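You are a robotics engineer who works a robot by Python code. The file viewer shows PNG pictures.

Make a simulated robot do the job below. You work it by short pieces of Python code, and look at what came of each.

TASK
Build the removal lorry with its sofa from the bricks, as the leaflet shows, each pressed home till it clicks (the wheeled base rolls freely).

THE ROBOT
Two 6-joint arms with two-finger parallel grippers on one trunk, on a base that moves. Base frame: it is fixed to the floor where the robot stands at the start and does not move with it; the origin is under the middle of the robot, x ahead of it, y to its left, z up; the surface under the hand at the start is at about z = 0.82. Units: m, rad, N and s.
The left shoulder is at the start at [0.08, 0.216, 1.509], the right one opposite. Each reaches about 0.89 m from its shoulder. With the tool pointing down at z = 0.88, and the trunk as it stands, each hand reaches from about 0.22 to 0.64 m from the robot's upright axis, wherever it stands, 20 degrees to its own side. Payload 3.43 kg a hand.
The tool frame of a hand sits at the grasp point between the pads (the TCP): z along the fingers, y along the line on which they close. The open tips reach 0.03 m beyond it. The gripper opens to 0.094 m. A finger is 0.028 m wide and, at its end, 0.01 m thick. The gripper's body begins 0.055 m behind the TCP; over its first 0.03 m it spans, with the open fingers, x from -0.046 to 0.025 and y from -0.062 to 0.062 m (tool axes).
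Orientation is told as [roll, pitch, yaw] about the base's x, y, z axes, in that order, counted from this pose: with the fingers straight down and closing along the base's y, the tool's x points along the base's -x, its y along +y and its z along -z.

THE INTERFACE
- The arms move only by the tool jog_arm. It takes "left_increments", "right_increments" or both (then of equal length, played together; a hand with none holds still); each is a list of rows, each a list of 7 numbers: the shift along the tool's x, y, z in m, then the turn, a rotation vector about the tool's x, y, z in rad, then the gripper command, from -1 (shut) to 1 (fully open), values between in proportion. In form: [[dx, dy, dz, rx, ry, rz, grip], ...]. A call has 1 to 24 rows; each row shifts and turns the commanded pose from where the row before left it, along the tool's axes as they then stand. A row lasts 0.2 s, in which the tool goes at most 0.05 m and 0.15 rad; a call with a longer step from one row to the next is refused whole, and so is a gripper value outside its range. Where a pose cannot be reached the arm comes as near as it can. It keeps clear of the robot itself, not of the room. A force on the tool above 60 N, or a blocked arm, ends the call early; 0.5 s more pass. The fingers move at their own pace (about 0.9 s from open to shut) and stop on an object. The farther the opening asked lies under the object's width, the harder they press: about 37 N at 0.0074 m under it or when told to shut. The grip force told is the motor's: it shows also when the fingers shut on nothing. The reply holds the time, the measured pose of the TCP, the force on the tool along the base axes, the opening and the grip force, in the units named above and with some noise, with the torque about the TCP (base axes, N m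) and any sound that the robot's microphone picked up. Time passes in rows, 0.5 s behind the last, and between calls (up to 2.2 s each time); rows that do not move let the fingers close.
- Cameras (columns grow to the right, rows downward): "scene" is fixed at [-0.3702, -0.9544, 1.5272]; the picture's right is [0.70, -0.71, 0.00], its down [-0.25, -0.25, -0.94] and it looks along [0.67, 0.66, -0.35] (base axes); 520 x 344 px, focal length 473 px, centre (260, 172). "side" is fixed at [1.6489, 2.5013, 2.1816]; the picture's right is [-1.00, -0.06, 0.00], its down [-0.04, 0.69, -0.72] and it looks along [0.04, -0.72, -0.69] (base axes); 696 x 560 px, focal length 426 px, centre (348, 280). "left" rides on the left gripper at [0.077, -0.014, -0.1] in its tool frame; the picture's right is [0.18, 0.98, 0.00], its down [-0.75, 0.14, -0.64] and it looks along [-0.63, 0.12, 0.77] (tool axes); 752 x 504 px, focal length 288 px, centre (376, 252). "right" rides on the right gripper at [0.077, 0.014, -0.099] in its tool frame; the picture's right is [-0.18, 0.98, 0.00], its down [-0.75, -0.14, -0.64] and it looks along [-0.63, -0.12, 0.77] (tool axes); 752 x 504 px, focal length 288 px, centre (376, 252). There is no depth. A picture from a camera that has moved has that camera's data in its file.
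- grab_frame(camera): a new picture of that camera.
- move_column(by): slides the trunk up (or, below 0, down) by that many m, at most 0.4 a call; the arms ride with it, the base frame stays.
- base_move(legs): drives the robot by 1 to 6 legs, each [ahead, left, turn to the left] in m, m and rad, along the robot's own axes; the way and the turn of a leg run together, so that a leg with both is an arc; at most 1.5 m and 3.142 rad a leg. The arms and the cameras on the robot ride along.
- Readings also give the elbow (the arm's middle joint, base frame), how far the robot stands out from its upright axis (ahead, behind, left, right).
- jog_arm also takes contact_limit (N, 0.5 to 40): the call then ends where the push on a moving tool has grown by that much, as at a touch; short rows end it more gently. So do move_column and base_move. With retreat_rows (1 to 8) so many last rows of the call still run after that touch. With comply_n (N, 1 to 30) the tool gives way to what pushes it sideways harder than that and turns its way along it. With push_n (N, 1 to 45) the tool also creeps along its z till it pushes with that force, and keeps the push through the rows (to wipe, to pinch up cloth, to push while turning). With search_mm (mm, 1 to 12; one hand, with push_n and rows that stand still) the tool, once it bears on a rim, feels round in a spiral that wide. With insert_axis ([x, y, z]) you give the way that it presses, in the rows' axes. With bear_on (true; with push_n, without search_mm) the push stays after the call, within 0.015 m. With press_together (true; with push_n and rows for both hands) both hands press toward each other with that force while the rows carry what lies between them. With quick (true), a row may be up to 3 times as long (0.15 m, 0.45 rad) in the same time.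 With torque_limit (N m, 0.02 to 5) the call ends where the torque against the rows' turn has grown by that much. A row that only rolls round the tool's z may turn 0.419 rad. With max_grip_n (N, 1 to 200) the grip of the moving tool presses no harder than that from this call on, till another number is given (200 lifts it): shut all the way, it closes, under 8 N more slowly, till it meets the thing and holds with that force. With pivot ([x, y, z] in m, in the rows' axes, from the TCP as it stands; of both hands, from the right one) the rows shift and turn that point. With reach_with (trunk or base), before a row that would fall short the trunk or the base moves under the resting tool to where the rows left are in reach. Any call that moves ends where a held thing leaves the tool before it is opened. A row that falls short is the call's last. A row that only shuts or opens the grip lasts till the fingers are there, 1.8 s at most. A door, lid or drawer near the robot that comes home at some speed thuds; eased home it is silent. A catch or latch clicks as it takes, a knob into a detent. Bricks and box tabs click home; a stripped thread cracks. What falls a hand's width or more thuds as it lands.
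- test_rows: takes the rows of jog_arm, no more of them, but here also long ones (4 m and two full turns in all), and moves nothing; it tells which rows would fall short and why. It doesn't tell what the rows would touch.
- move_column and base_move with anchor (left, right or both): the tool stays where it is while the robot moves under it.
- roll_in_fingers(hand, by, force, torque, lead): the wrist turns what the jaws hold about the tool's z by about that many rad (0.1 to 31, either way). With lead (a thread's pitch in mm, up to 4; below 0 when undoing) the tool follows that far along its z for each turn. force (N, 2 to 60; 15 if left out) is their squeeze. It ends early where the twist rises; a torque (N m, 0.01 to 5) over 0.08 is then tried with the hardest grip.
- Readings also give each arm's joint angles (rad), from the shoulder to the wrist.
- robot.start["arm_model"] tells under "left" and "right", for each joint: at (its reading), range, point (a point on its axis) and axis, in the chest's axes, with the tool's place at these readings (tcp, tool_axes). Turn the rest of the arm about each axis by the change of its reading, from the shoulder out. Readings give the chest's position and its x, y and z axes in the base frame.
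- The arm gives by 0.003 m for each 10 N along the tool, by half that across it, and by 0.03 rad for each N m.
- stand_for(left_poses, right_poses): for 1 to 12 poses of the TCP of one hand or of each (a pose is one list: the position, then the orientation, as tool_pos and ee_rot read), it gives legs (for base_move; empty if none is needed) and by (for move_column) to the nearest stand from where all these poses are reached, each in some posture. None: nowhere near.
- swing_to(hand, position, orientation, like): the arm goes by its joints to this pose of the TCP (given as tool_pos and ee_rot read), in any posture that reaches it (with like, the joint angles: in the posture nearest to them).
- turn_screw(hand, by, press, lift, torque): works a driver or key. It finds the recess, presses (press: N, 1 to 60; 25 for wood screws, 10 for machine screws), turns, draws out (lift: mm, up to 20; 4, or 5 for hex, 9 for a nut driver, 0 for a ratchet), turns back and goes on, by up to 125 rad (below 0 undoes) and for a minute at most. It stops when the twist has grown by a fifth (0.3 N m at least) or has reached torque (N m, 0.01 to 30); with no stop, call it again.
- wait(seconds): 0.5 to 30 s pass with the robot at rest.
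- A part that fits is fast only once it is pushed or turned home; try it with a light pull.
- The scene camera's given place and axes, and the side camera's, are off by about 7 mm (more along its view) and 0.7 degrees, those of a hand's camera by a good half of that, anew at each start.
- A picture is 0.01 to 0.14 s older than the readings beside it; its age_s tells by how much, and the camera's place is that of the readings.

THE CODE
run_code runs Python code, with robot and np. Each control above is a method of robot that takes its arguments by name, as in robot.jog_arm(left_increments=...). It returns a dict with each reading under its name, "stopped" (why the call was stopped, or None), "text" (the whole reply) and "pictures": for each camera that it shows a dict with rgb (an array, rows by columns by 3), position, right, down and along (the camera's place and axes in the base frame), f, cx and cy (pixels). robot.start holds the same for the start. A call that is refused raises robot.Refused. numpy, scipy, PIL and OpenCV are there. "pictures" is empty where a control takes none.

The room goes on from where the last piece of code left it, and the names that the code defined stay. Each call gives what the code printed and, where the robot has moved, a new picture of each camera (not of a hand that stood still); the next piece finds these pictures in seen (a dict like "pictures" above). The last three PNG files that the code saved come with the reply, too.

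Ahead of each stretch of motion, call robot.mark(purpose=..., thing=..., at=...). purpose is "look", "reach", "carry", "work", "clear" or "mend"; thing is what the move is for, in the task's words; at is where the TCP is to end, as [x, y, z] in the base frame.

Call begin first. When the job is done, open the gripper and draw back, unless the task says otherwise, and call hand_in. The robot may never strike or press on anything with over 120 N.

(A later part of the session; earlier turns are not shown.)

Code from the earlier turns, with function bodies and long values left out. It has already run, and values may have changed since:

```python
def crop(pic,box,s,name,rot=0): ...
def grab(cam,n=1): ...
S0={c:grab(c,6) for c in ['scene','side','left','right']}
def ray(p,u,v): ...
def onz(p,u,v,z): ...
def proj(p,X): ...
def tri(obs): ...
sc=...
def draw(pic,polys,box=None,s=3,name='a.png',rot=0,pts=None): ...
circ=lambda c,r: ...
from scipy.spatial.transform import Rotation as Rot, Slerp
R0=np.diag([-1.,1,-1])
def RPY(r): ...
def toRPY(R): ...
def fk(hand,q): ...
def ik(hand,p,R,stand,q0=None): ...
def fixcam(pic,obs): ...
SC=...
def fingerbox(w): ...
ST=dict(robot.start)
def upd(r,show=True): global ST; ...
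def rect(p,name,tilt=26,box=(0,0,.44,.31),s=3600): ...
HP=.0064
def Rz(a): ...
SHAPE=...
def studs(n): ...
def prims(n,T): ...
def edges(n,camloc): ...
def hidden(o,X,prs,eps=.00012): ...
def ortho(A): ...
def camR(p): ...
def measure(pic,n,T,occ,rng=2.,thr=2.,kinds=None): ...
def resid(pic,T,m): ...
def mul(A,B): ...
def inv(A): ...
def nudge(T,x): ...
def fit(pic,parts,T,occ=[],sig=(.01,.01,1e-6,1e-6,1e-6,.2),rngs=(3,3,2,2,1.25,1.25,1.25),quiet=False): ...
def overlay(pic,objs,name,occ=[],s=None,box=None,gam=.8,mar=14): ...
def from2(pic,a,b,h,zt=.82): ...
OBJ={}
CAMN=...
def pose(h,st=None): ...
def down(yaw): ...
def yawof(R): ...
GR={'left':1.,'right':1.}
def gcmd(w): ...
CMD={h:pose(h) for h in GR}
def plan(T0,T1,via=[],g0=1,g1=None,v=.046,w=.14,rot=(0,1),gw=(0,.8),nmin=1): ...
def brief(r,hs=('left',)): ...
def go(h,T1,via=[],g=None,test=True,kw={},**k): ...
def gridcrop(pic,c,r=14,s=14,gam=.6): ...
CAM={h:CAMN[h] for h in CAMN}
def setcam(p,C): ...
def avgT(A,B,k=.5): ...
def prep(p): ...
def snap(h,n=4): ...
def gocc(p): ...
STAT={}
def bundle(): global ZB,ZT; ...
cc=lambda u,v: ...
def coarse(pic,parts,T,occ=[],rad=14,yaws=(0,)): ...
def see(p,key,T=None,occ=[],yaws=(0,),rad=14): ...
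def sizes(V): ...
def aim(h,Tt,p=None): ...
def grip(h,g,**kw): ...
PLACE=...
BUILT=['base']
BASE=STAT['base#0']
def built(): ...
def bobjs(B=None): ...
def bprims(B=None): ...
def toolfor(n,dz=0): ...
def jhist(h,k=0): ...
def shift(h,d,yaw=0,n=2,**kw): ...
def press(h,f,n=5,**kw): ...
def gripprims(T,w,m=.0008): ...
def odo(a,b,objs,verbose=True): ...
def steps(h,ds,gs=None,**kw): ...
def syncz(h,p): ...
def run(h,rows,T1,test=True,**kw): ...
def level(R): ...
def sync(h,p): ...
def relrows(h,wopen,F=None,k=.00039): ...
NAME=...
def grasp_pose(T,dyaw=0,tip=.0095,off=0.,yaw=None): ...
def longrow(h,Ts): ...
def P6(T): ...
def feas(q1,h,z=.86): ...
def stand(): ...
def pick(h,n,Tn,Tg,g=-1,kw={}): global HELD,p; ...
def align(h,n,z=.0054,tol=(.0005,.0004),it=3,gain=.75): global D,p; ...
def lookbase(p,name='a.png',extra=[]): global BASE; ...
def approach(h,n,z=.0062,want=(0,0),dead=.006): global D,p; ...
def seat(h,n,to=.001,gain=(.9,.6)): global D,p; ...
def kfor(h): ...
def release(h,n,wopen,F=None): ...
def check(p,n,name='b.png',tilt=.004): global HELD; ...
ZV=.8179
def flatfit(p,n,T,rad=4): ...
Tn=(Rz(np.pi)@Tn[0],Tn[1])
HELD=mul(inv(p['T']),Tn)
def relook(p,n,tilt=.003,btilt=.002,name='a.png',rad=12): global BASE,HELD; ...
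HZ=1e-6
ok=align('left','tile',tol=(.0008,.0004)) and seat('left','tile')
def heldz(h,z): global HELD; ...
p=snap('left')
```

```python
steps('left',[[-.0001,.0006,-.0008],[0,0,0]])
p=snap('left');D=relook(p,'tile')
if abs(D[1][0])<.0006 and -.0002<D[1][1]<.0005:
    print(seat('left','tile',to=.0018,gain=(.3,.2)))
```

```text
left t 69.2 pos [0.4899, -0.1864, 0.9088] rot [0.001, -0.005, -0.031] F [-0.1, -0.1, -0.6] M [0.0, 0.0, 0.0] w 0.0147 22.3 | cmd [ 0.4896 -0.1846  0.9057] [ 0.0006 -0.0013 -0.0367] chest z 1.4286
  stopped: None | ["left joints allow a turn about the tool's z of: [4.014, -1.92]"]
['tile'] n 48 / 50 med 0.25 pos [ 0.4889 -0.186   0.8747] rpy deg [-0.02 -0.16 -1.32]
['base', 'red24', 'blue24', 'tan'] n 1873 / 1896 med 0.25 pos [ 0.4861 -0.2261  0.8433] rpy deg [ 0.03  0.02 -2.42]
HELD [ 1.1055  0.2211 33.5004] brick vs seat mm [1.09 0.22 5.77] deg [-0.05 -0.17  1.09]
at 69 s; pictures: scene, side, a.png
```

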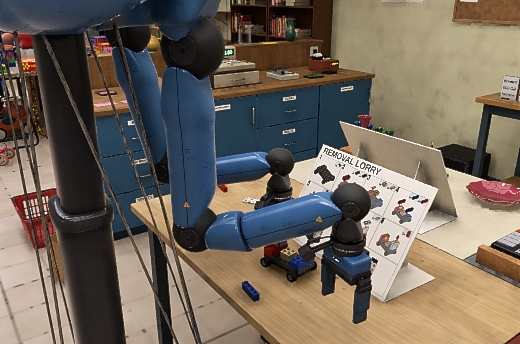

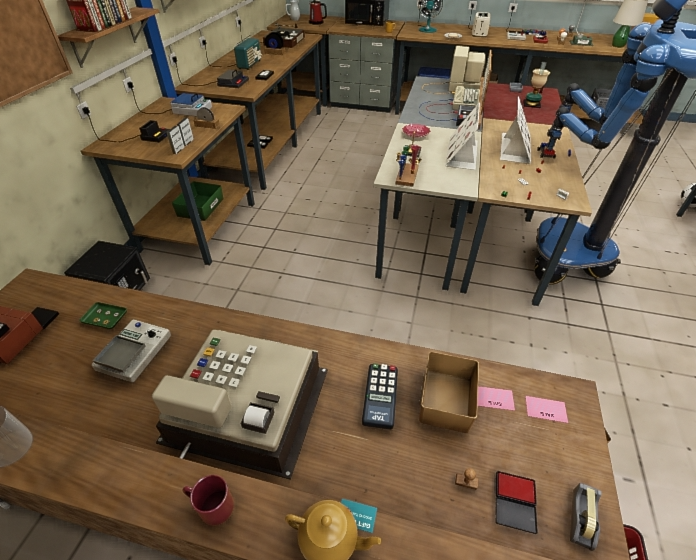

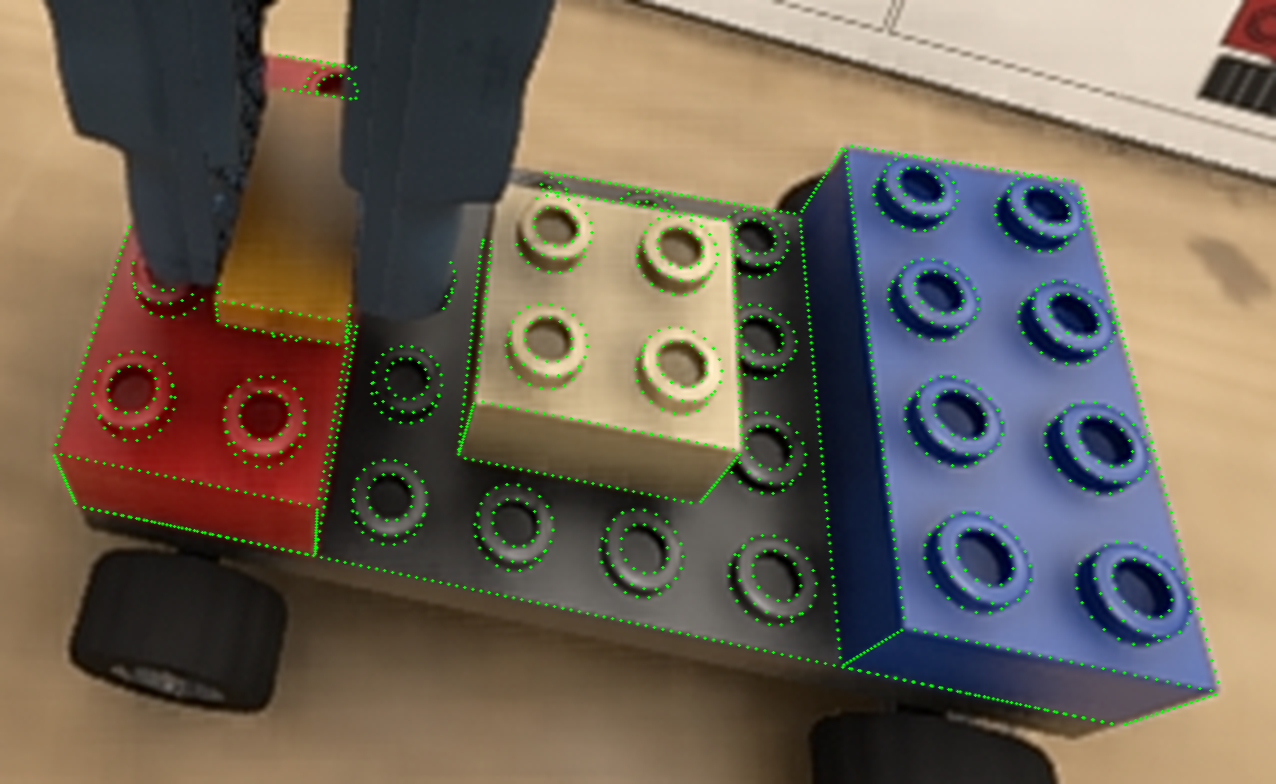

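```python
robot.mark(purpose='work',thing=NAME['tile'],at=toolfor('tile')[1].tolist())
steps('left',[[-.0005,.0002,-.0006],[0,.0003,-.0014],[0,0,-.002]])
p=snap('left');D=relook(p,'tile',btilt=.02)
```

```text
left t 70.1 pos [0.4893, -0.1859, 0.9077] rot [-0.004, -0.006, -0.031] F [1.0, -0.1, 8.3] M [-0.02, 0.01, 0.01] w 0.0147 21.9 | cmd [ 0.4891 -0.1841  0.9017] [ 0.0006 -0.0013 -0.0367] chest z 1.4281
  stopped: None | ["left joints allow a turn about the tool's z of: [4.014, -1.92]"]
['tile'] n 50 / 50 med 0.19 pos [ 0.4879 -0.1856  0.8739] rpy deg [-0.26 -0.19 -1.22]
['base', 'red24', 'blue24', 'tan'] n 1860 / 1883 med 0.25 pos [ 0.4859 -0.2265  0.8441] rpy deg [-0.    0.04 -2.39]
HELD [ 1.0787  0.2745 33.5004] brick vs seat mm [0.28 0.95 4.24] deg [-0.26 -0.23  1.17]
at 70 s; pictures: scene, side, a.png
```

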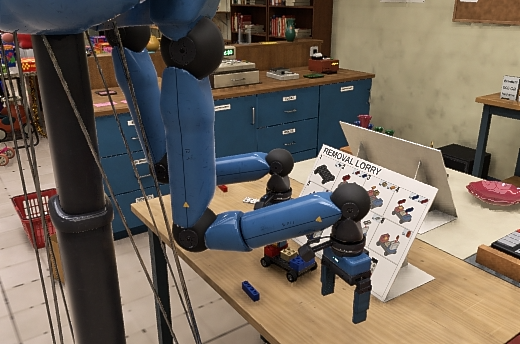

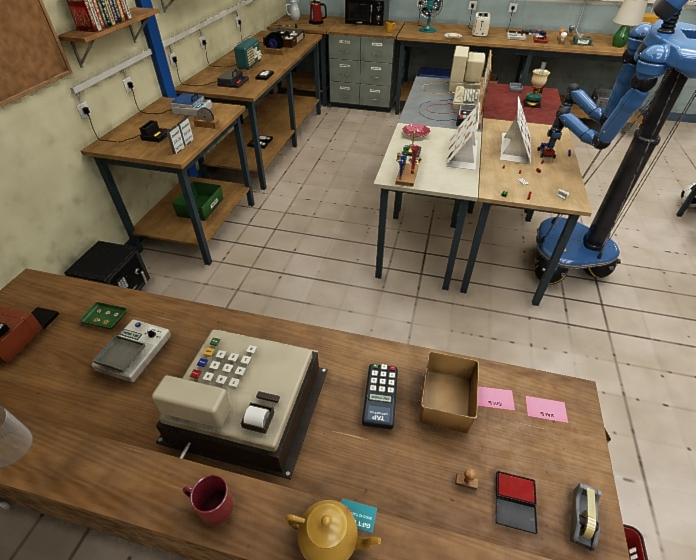

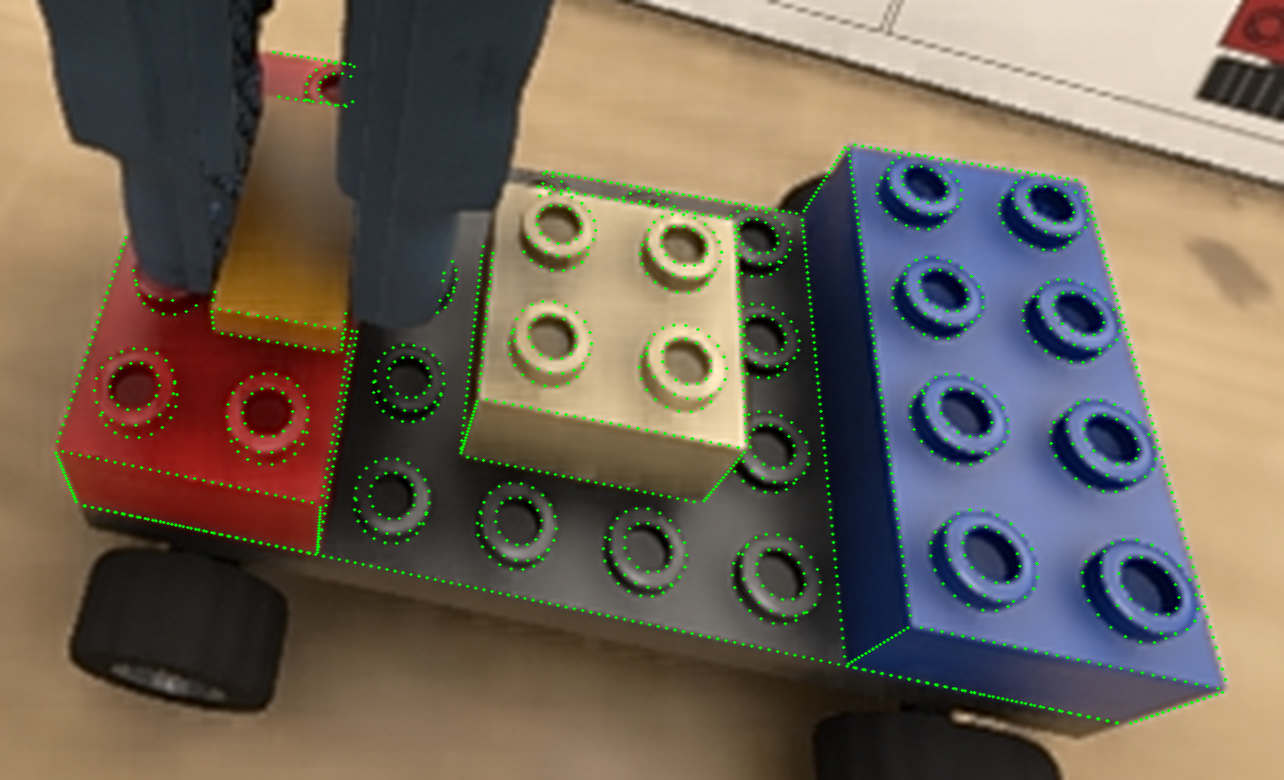

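```python
HFIX=None
def relook(p,n,tilt=.003,btilt=.002,name='a.png',rad=12):
    global BASE,HELD
    Tn=mul(p['T'],HELD);g=gocc(p)
    if HZ<.001: tilt=1e-6
    Tn,_=fit(p,n,coarse(p,n,Tn,g+bprims(),2),g+bprims(),(.002,.002,HZ,tilt,tilt,1e-6 if SHAPE[n][3] in 'rt' else .02),(2,2,1.25,1.25,1.25),quiet=True);HELD=mul(inv(p['T']),Tn)
    oc=g+prims(n,Tn)
    BASE,M=fit(p,built(),coarse(p,built(),(Rz(yawof(BASE[0])),BASE[1]),oc,rad),oc,(.005,.005,.002,btilt,btilt,.05),(3,2,2,1.25,1.25,1.25))
    D=mul(inv(mul(BASE,PLACE[n])),Tn)
    print('   HELD',HELD[1]*1000,'>>> brick vs seat mm',(D[1]*1000).round(2),'deg',np.degrees(Rot.from_matrix(D[0]).as_rotvec()).round(2))
    overlay(p,bobjs()+[(n,Tn)],name,g);return D
HELD=(R0.T@Rz(-.002),np.array([.00108,.00012,.0335]))
robot.mark(purpose='mend',thing=NAME['tile'],at=toolfor('tile')[1].tolist())
steps('left',[[0,0,.0034],[0,-.0007,0],[0,0,0]])
p=snap('left');D=relook(p,'tile')
```

```text
left t 70.8 pos [0.4879, -0.1859, 0.9072] rot [-0.001, -0.007, -0.031] F [0.2, -0.1, 0.4] M [0.03, 0.02, -0.01] w 0.0147 21.8 | cmd [ 0.4891 -0.1848  0.9051] [ 0.0006 -0.0013 -0.0367] chest z 1.4292
  stopped: None | ["left joints allow a turn about the tool's z of: [4.014, -1.92]"]
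['base', 'red24', 'blue24', 'tan'] n 1857 / 1881 med 0.25 pos [ 0.4856 -0.2266  0.8431] rpy deg [ 0.04  0.02 -2.47]
   HELD [ 1.0757  0.0746 33.5   ] >>> brick vs seat mm [0.24 0.08 4.87] deg [-0.01 -0.34  0.55]
at 71 s; pictures: scene, side, a.png
```

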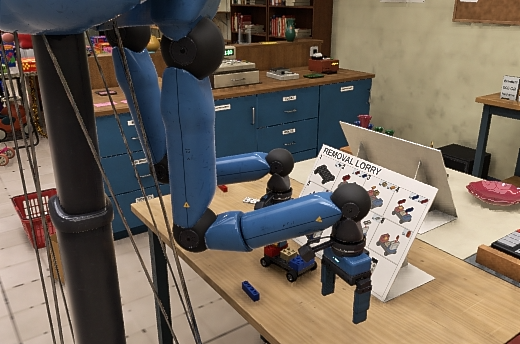

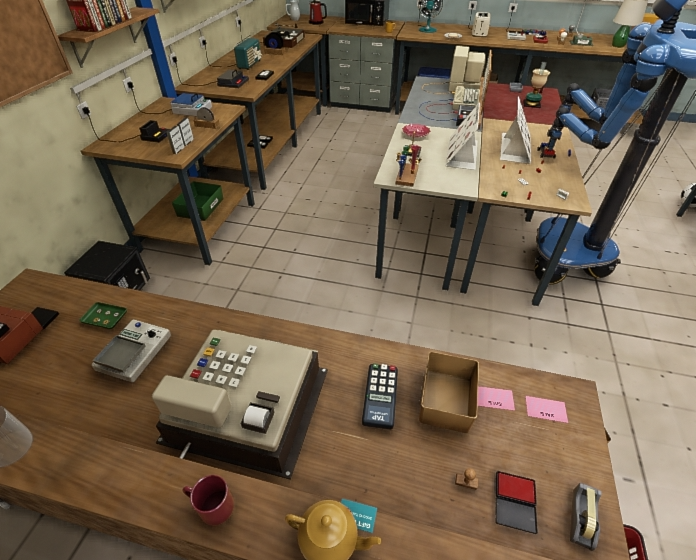

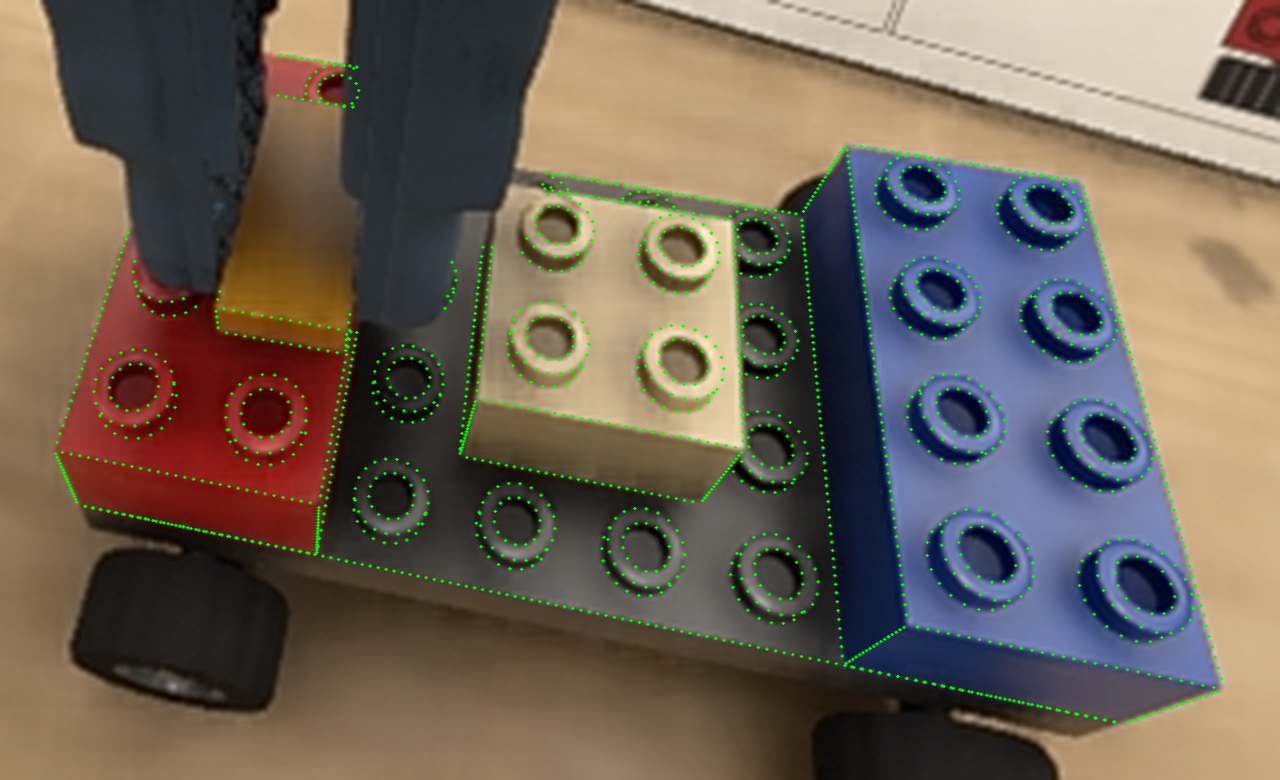

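```python
robot.mark(purpose='work',thing=NAME['tile'],at=toolfor('tile')[1].tolist())
steps('left',[[0,0,-.002],[0,0,-.002]])
p=snap('left');D=relook(p,'tile',btilt=.02)
```

```text
left t 71.5 pos [0.489, -0.1873, 0.9065] rot [-0.001, -0.008, -0.031] F [2.8, -0.1, 4.4] M [0.0, -0.06, -0.03] w 0.0147 21.8 | cmd [ 0.4891 -0.1848  0.9011] [ 0.0006 -0.0013 -0.0367] chest z 1.4294
  stopped: None | ["left joints allow a turn about the tool's z of: [4.014, -1.92]"]
['base', 'red24', 'blue24', 'tan'] n 1844 / 1872 med 0.25 pos [ 0.4863 -0.2274  0.844 ] rpy deg [ 0.01  0.07 -2.5 ]
   HELD [ 1.0498  0.086  33.5002] >>> brick vs seat mm [-0.09 -0.08  2.86] deg [-0.12 -0.51  0.65]
at 72 s; pictures: scene, side, a.png
```

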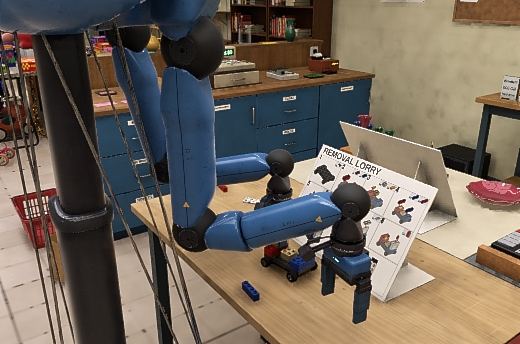

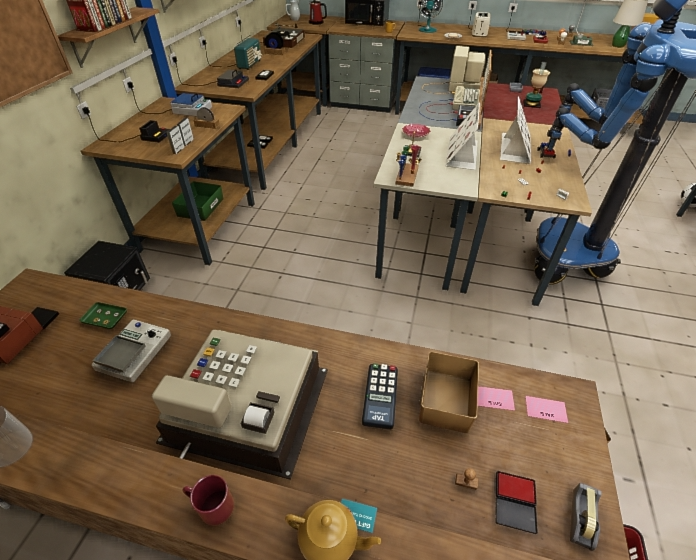

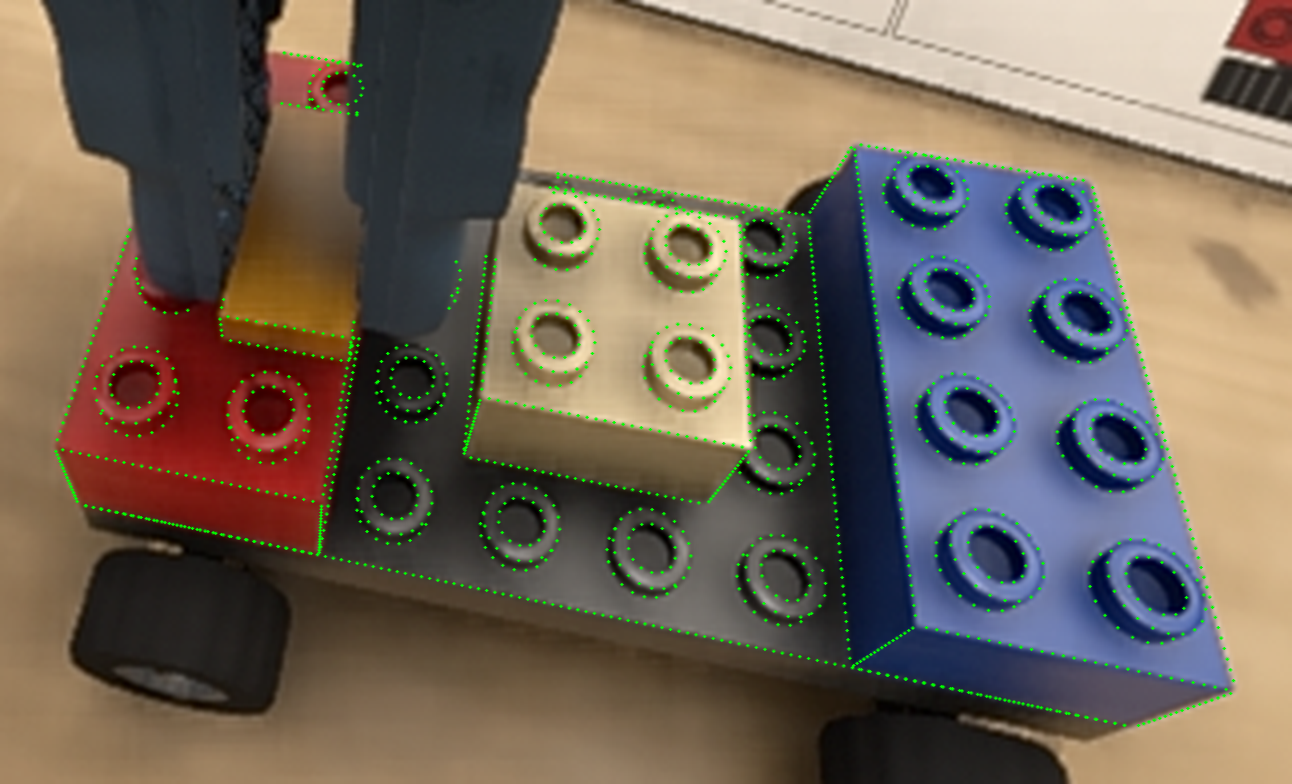

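```python
g=gcmd(.022)
steps('left',[[.0004,0,-.0015],[0,0,0],[0,0,.0028],[0,0,0],[0,0,.004],[0,0,.004]],[-1,-1,-1,g,g,g])
p=snap('left');sync('left',p)
lookbase(p,None,prims('tile',mul(BASE,PLACE['tile'])));T=mul(BASE,PLACE['tile']);HELD=mul(inv(p['T']),(T[0],T[1]+[0,0,.0025]));D=relook(p,'tile',rad=2)
print('tips over tile top',(HELD[1][2]-.0313-HP)*1000)
```

```text
left t 73.5 pos [0.4893, -0.1852, 0.9118] rot [0.0, -0.005, -0.032] F [0.5, -0.3, 0.1] M [0.0, -0.02, -0.01] w 0.0221 0.1 | cmd [ 0.4895 -0.1848  0.9104] [ 0.0006 -0.0013 -0.0367] chest z 1.4293
  stopped: None | ["left joints allow a turn about the tool's z of: [4.014, -1.92]"]
['base', 'red24', 'blue24', 'tan'] n 1850 / 1872 med 0.25 pos [ 0.4856 -0.2223  0.8436] rpy deg [ 0.04  0.02 -2.57]
['base', 'red24', 'blue24', 'tan'] n 1923 / 1948 med 0.25 pos [ 0.4856 -0.2223  0.8436] rpy deg [ 0.04  0.02 -2.56]
   HELD [ 1.5159  3.0914 40.033 ] >>> brick vs seat mm [ 0.01 -0.07  2.46] deg [-0.04 -0.02 -0.  ]
tips over tile top 2.3330061203684176
at 73 s; pictures: scene, left, side, a.png
```

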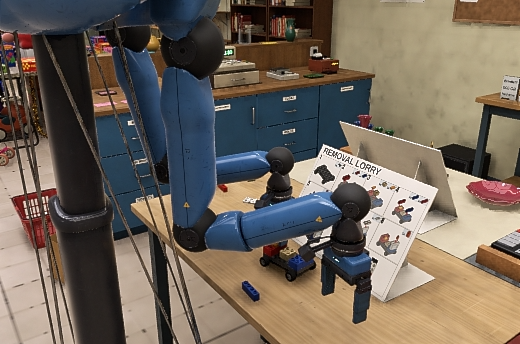

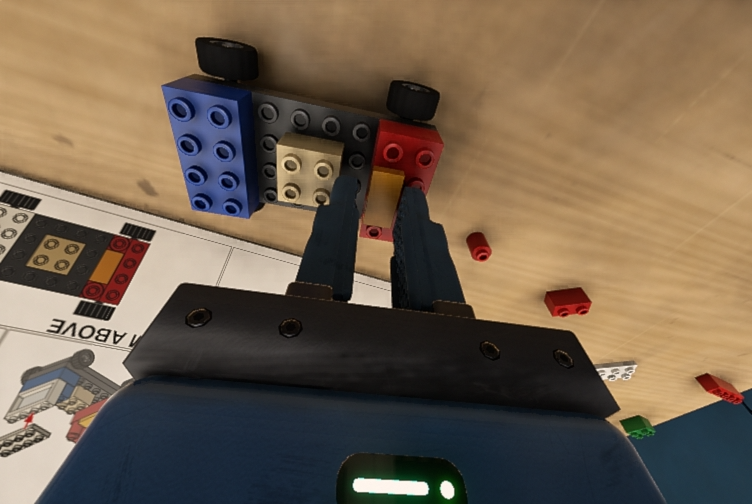

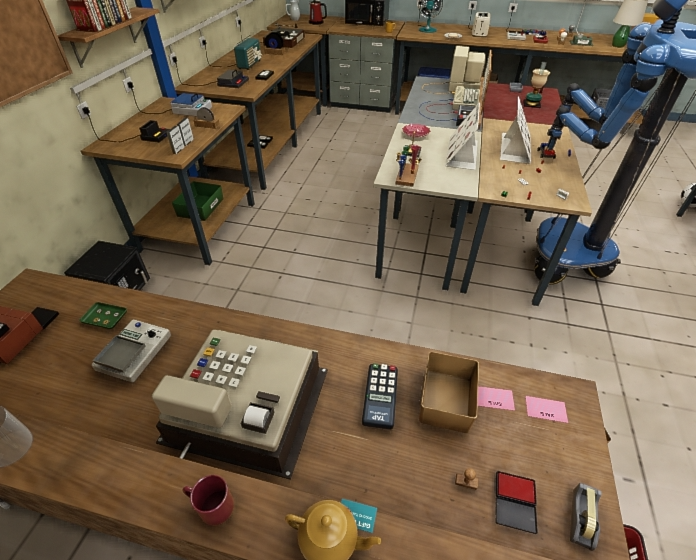

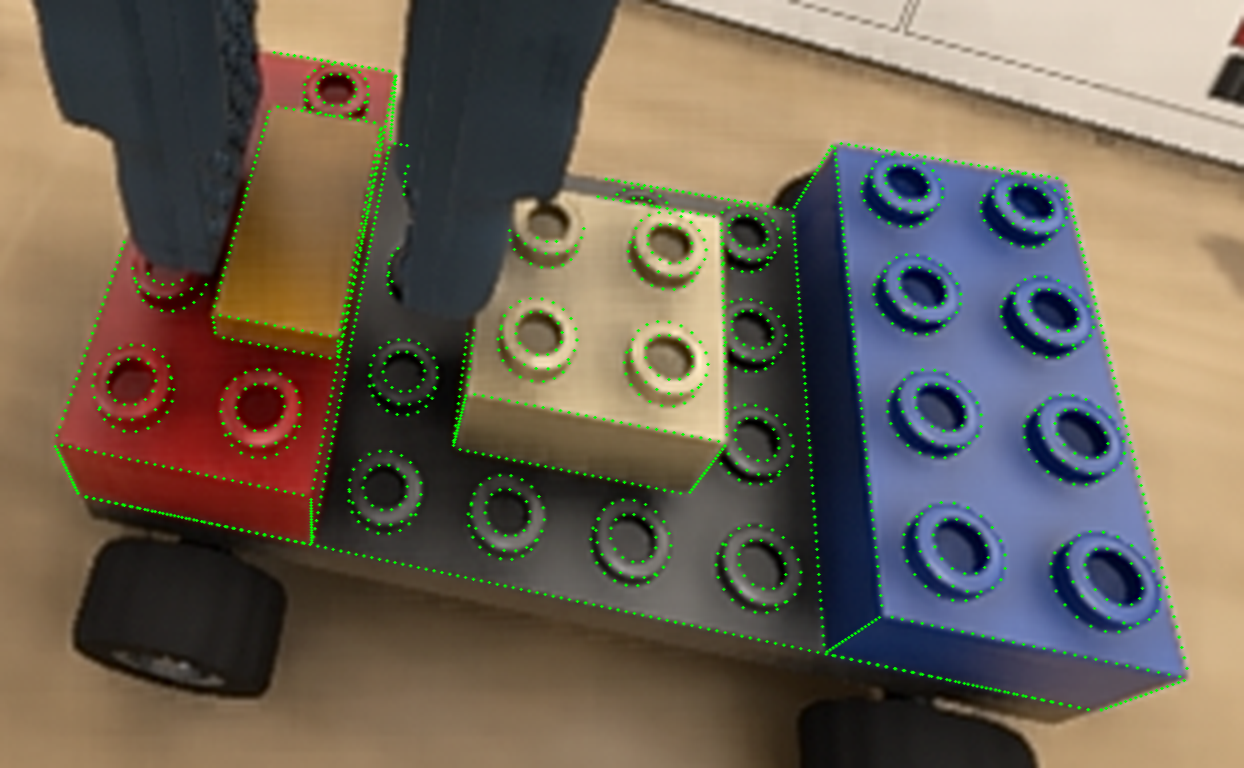

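```python
d=p['T'][0]@np.r_[HELD[1][:2],0]
steps('left',[[d[0],d[1],.001],[0,0,0]],[GR['left'],-1])
p=snap('left');lookbase(p,None,prims('tile',mul(BASE,PLACE['tile'])));L=mul(inv(p['T']),mul(BASE,PLACE['tile']));print(L[1]*1000)
assert ST['left_grip_width']<.003 and abs(L[1][1])<.0025
press('left',14,8)
p=snap('left');lookbase(p,'a.png',prims('tile',mul(BASE,PLACE['tile'])));L=mul(inv(p['T']),mul(BASE,PLACE['tile']));print(L[1]*1000)
```

```text
left t 75.1 pos [0.4872, -0.1836, 0.9121] rot [0.001, -0.003, -0.033] F [-0.2, -0.8, 0.4] M [-0.02, 0.0, 0.02] w 0.0 24.7 | cmd [ 0.4872 -0.1825  0.9127] [ 0.0006 -0.0013 -0.0367] chest z 1.4293
  stopped: None | ["left joints allow a turn about the tool's z of: [4.014, -1.92]"]
['base', 'red24', 'blue24', 'tan'] n 1971 / 1991 med 0.25 pos [ 0.4855 -0.2234  0.8432] rpy deg [ 0.04  0.04 -2.58]
[-0.0034  0.6077 43.8539]
left t 76.9 pos [0.4883, -0.184, 0.9076] rot [-0.003, -0.006, -0.033] F [-1.0, -0.4, 12.1] M [0.02, 0.07, 0.0] w 0.0 24.0 | cmd [ 0.4872 -0.1825  0.9076] [ 0.0006 -0.0013 -0.0367] chest z 1.4288
  stopped: None | ['left_mean force: [-0.92, -0.04, 10.97]', 'right_mean force: [0.05, -0.09, -0.1]', "left joints allow a turn about the tool's z of: [4.014, -1.92]", 'heard: click']
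['base', 'red24', 'blue24', 'tan'] n 1947 / 1968 med 0.25 pos [ 0.4855 -0.2235  0.844 ] rpy deg [ 0.04  0.05 -2.62]
[ 0.1392  0.6376 38.1961]
at 77 s; pictures: scene, left, side, a.png
```

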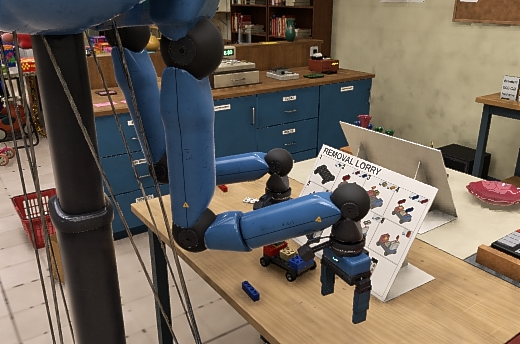

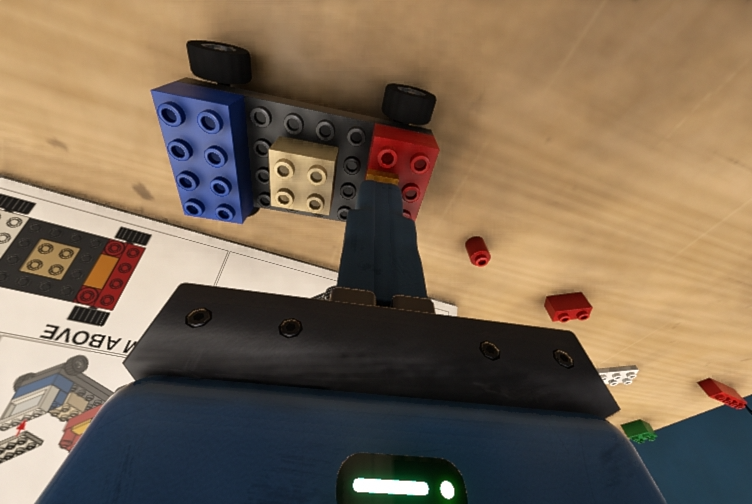

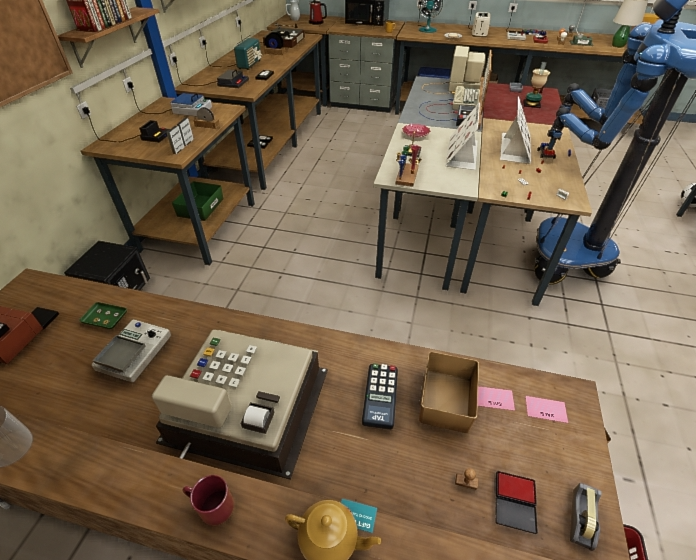

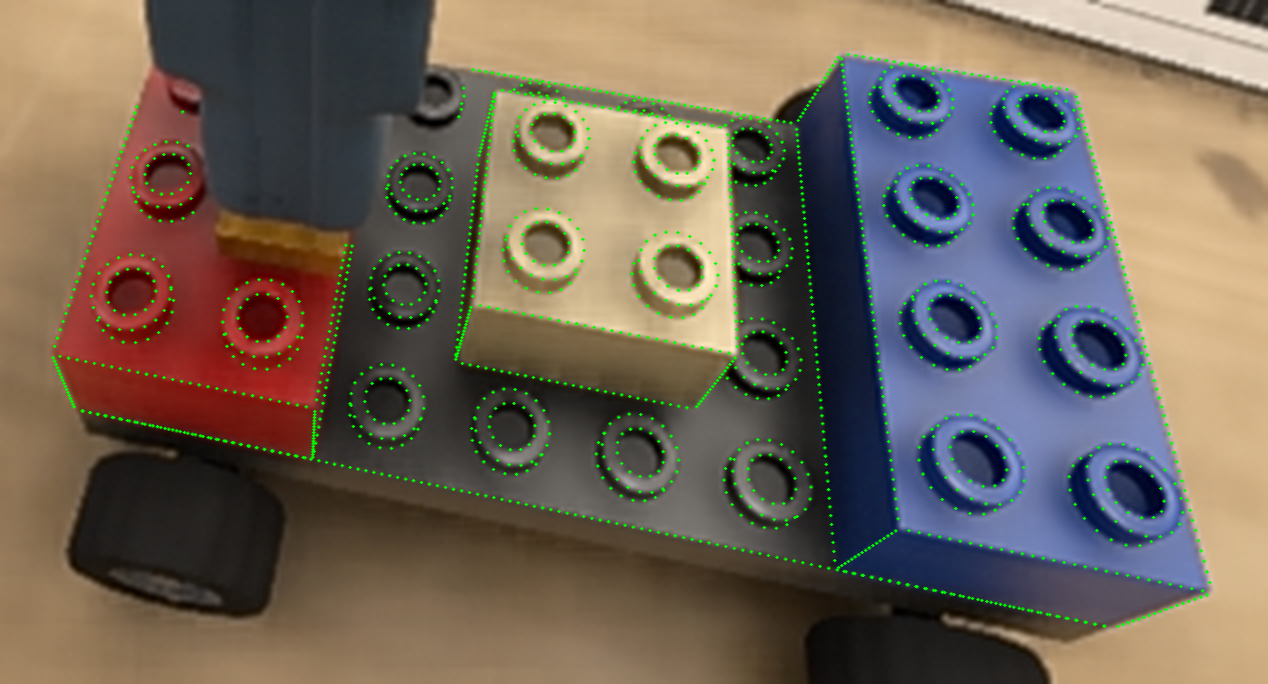

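```python
BUILT.append('tile');HZ=.002
sc2=setcam(grab('scene',4),(camR(SC),SC['position']))
# refine the scene camera on the known parts
obs=[(STAT[k][1]+[0,0,z],np.array([120+sc[k0][0]/6,160+sc[k0][1]/6])) for k,k0,z in [('r1a','r1a',.011),('r1b','r1b',.011),('white','white',.005),('blue24','blue24',.011),('win','win',.021),('r12','r12',.011),('red24#0','red24',.011)]]+[(np.array([.387,.036,.821]),np.array([120+474/6,160+518/6])),(np.array([.523,-.496,.818]),np.array([270+685/6,130+1028/6]))]
SC=fixcam(S0['scene'],obs);sc2=setcam(sc2,(camR(SC),SC['position']))
fit(sc2,built(),coarse(sc2,built(),BASE,[],3),rngs=(1.25,)*4)
T=coarse(sc2,'blue14',(Rz(1.25),np.array([.323,-.238,ZV])),[],4,np.radians(np.arange(-15,16,3)));OBJ['blue14'],_=fit(sc2,'blue14',T,rngs=(1.25,)*4)
overlay(sc2,[('blue14',OBJ['blue14'])]+bobjs(),'a.png')
def boxlines(lo,hi):
    C=np.array([[x,y,z] for x in (lo[0],hi[0]) for y in (lo[1],hi[1]) for z in (lo[2],hi[2])])
    return [C[[i,j]] for i in range(8) for j in range(i) if bin(i^j).count('1')==1]
Tr=pose('right');W=lambda X,T=Tr:X@T[0].T+T[1];Tc=mul(Tr,CAMN['right'])
polys=[(W(X),(255,0,0)) for X in boxlines([-.046,-.062,-.085],[.025,.062,-.055])]+[(W(X,Tc),(0,255,0)) for X in boxlines([-.021,-.021,-.025],[.021,.021,0])]+[(W(circ([0,0,z],.045)),(255,255,0)) for z in (-.135,-.205)]
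draw(sc2,polys,(285,175,395,330),7,'b.png');crop(sc2,(285,175,395,330),7,'c.png')
```

```text
[ 0.002   0.0102 -0.0125  0.0005  0.0035 -0.0067] [ 0.0248 -0.5114 -0.0109 -0.2756 -0.1838 -0.0171  0.4767  0.317   0.371   0.5429  0.1652 -0.5327 -0.2549 -0.203   0.4885  0.0018 -0.9551  0.8047
  0.1684  0.853  -1.0445  0.0709  0.4931 -0.9601]
['base', 'red24', 'blue24', 'tan', 'tile'] n 1892 / 2013 med 0.26 pos [ 0.4806 -0.2283  0.844 ] rpy deg [ 0.    0.   -2.85]
['blue14'] n 446 / 451 med 0.13 pos [ 0.3253 -0.2396  0.8179] rpy deg [-0.    0.   73.33]
at 77 s; pictures: a.png, b.png, c.png
```

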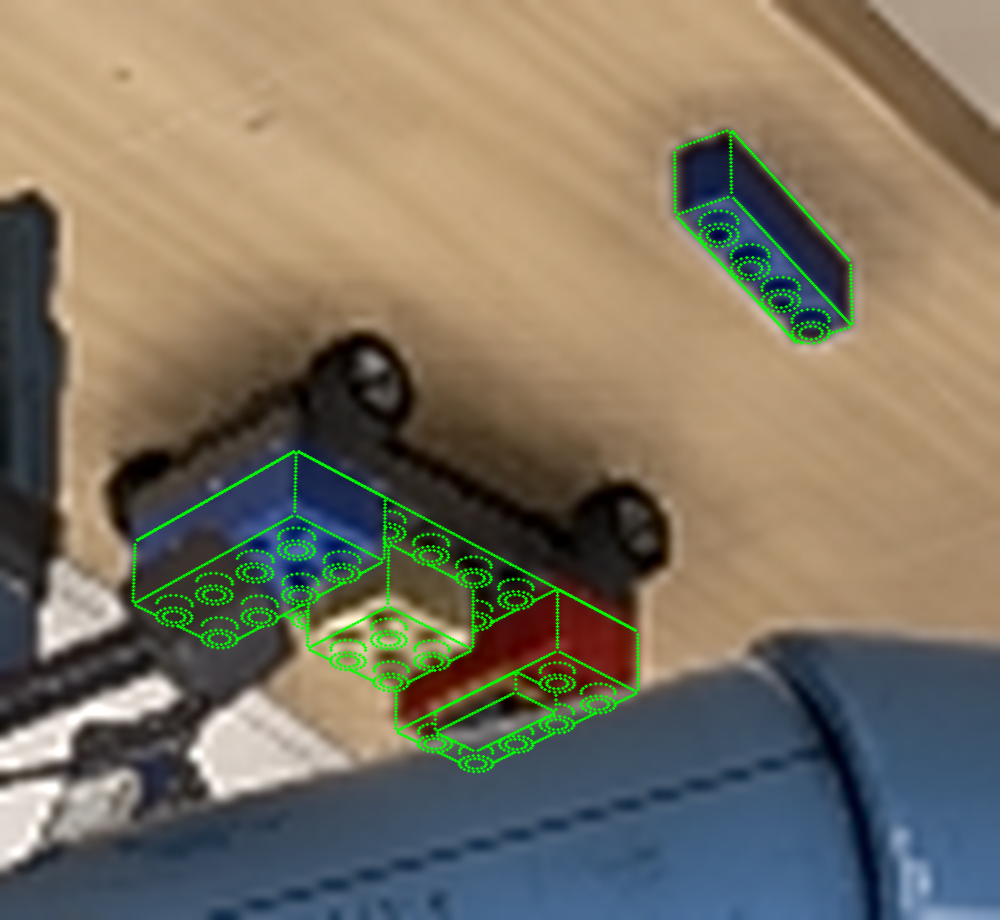

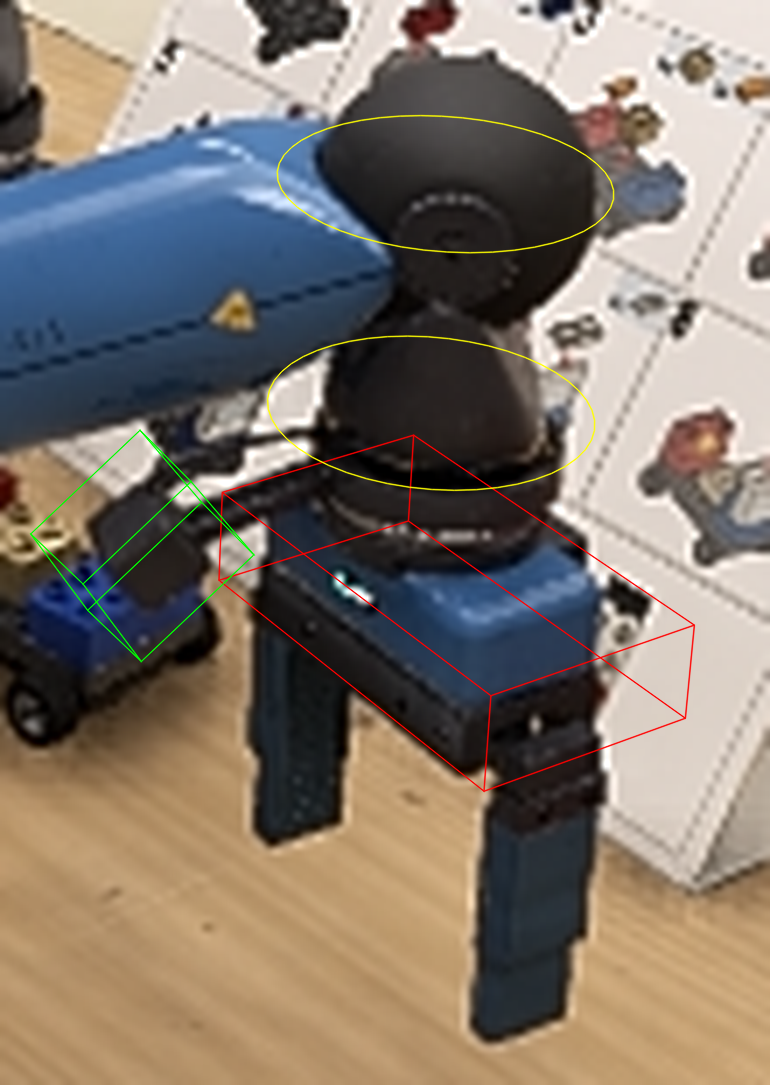

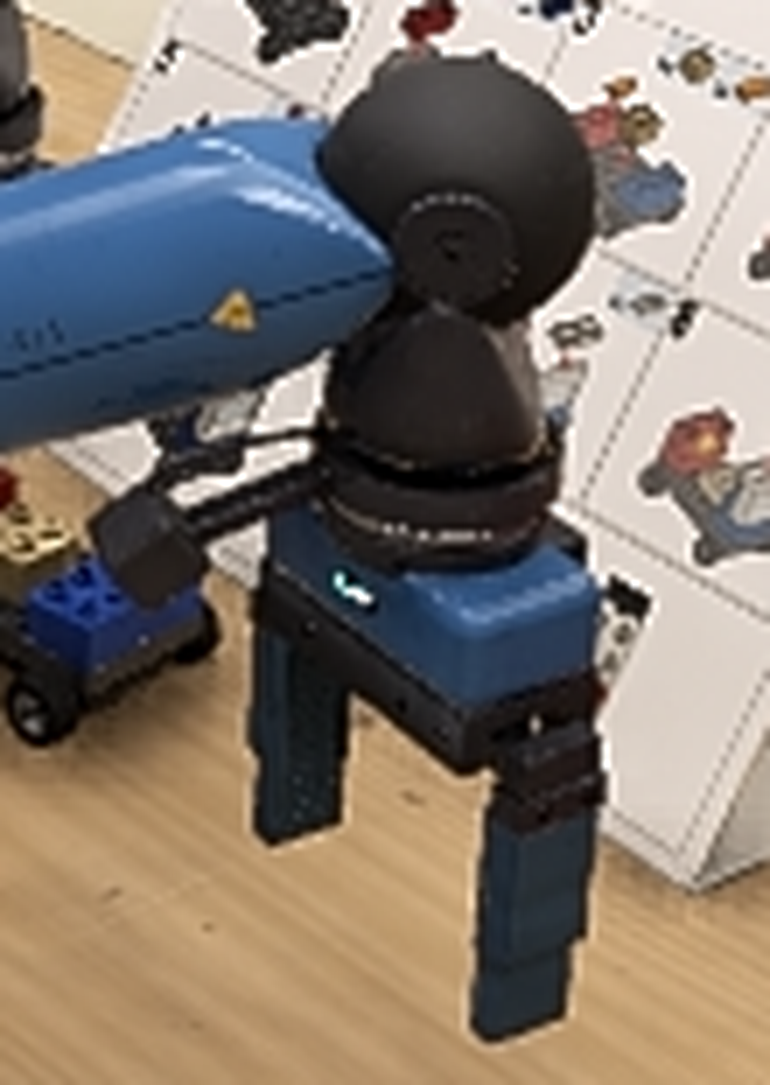

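```python
OBJ['blue14']=(OBJ['blue14'][0],OBJ['blue14'][1]+[.004,.004,0])
Tg=grasp_pose(OBJ['blue14'],0,tip=.0098);Th=(Tg[0],Tg[1]+[0,0,.028])
robot.mark(purpose='reach',thing=NAME['blue14'],at=Tg[1].tolist())
c=pose('left')[1];CMD['left']=(CMD['left'][0],c-[0,0,12.5*kfor('left')])
rows,path=plan(CMD['left'],Th,[c+[0,0,.025],Th[1]+[0.03,0,.04]],-1,gcmd(.036),rot=(.08,.95),gw=(.08,1));print(np.array([q[1] for q in path]),[r[6] for r in rows])
print(robot.test_rows(left_increments=rows)['text']);print(ik('left',Tg[1],Tg[0],stand())[::2],ST['right_elbow'])
run('left',rows,Th,max_grip_n=200)
p=snap('left');sync('left',p);Tn=see(p,'blue14',yaws=np.radians([-3,0,3]));overlay(p,[('blue14',Tn)],'a.png',gocc(p),mar=40)
D=check(p,'tile')
```

```text
[[ 0.4822 -0.1864  0.9176]
 [ 0.4703 -0.1912  0.9248]
 [ 0.4545 -0.1975  0.9283]
 [ 0.4383 -0.204   0.9293]
 [ 0.4222 -0.2105  0.9288]
 [ 0.406  -0.2167  0.927 ]
 [ 0.3898 -0.2224  0.9238]
 [ 0.374  -0.2274  0.9187]
 [ 0.3587 -0.2315  0.9113]
 [ 0.3447 -0.2343  0.9014]
 [ 0.3365 -0.2353  0.8937]
 [ 0.3293 -0.2356  0.8851]] [-0.23404255319148937, -0.23404255319148937, -0.23404255319148937, -0.23404255319148937, -0.23404255319148937, -0.23404255319148937, -0.23404255319148937, -0.23404255319148937, -0.23404255319148937, -0.23404255319148937, -0.23404255319148937, -0.23404255319148937]
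left hand would fall short: row 6, 7, 8, 9, 10, 11, 12 (row 6: the arm would meet the robot's body; short by 0.008 m and 0.052 rad; no clear posture reaches the last pose from here; it does with the base -0.071 m ahead and -0.071 to the left; it does with the tool turned by [-0.244, 0.454, 0.0] rad about the base axes; with reach_with the robot looks for a place from which the rows are in reach)
(array([-1.2057,  0.1211,  0.    ,  1.5294,  0.0002, -1.6506,  2.7658]), array([[ 0.2953,  0.1629,  1.5309],
       [ 0.2953,  0.1629,  1.429 ],
       [ 0.2965,  0.1498,  1.3211],
       [ 0.3022,  0.0826,  1.0737],
       [ 0.3111, -0.0212,  1.0449],
       [ 0.3293, -0.2357,  1.0621],
       [ 0.3293, -0.2357,  0.9921]])) [0.1741, -0.24, 1.0655]
Traceback (most recent call last):
  File "code58", line 8, in <module>
    run('left',rows,Th,max_grip_n=200)
    ~~~^^^^^^^^^^^^^^^^^^^^^^^^^^^^^^^
  File "code35", line 6, in run
    assert tx.startswith('every row'),tx
           ~~~~~~~~~~~~~^^^^^^^^^^^^^
AssertionError: left hand would fall short: row 6, 7, 8, 9, 10, 11, 12 (row 6: the arm would meet the robot's body; short by 0.008 m and 0.052 rad; no clear posture reaches the last pose from here; it does with the base -0.071 m ahead and -0.071 to the left; it does with the tool turned by [-0.244, 0.454, 0.0] rad about the base axes; with reach_with the robot looks for a place from which the rows are in reach)
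at 77 s; pictures: scene, side
```

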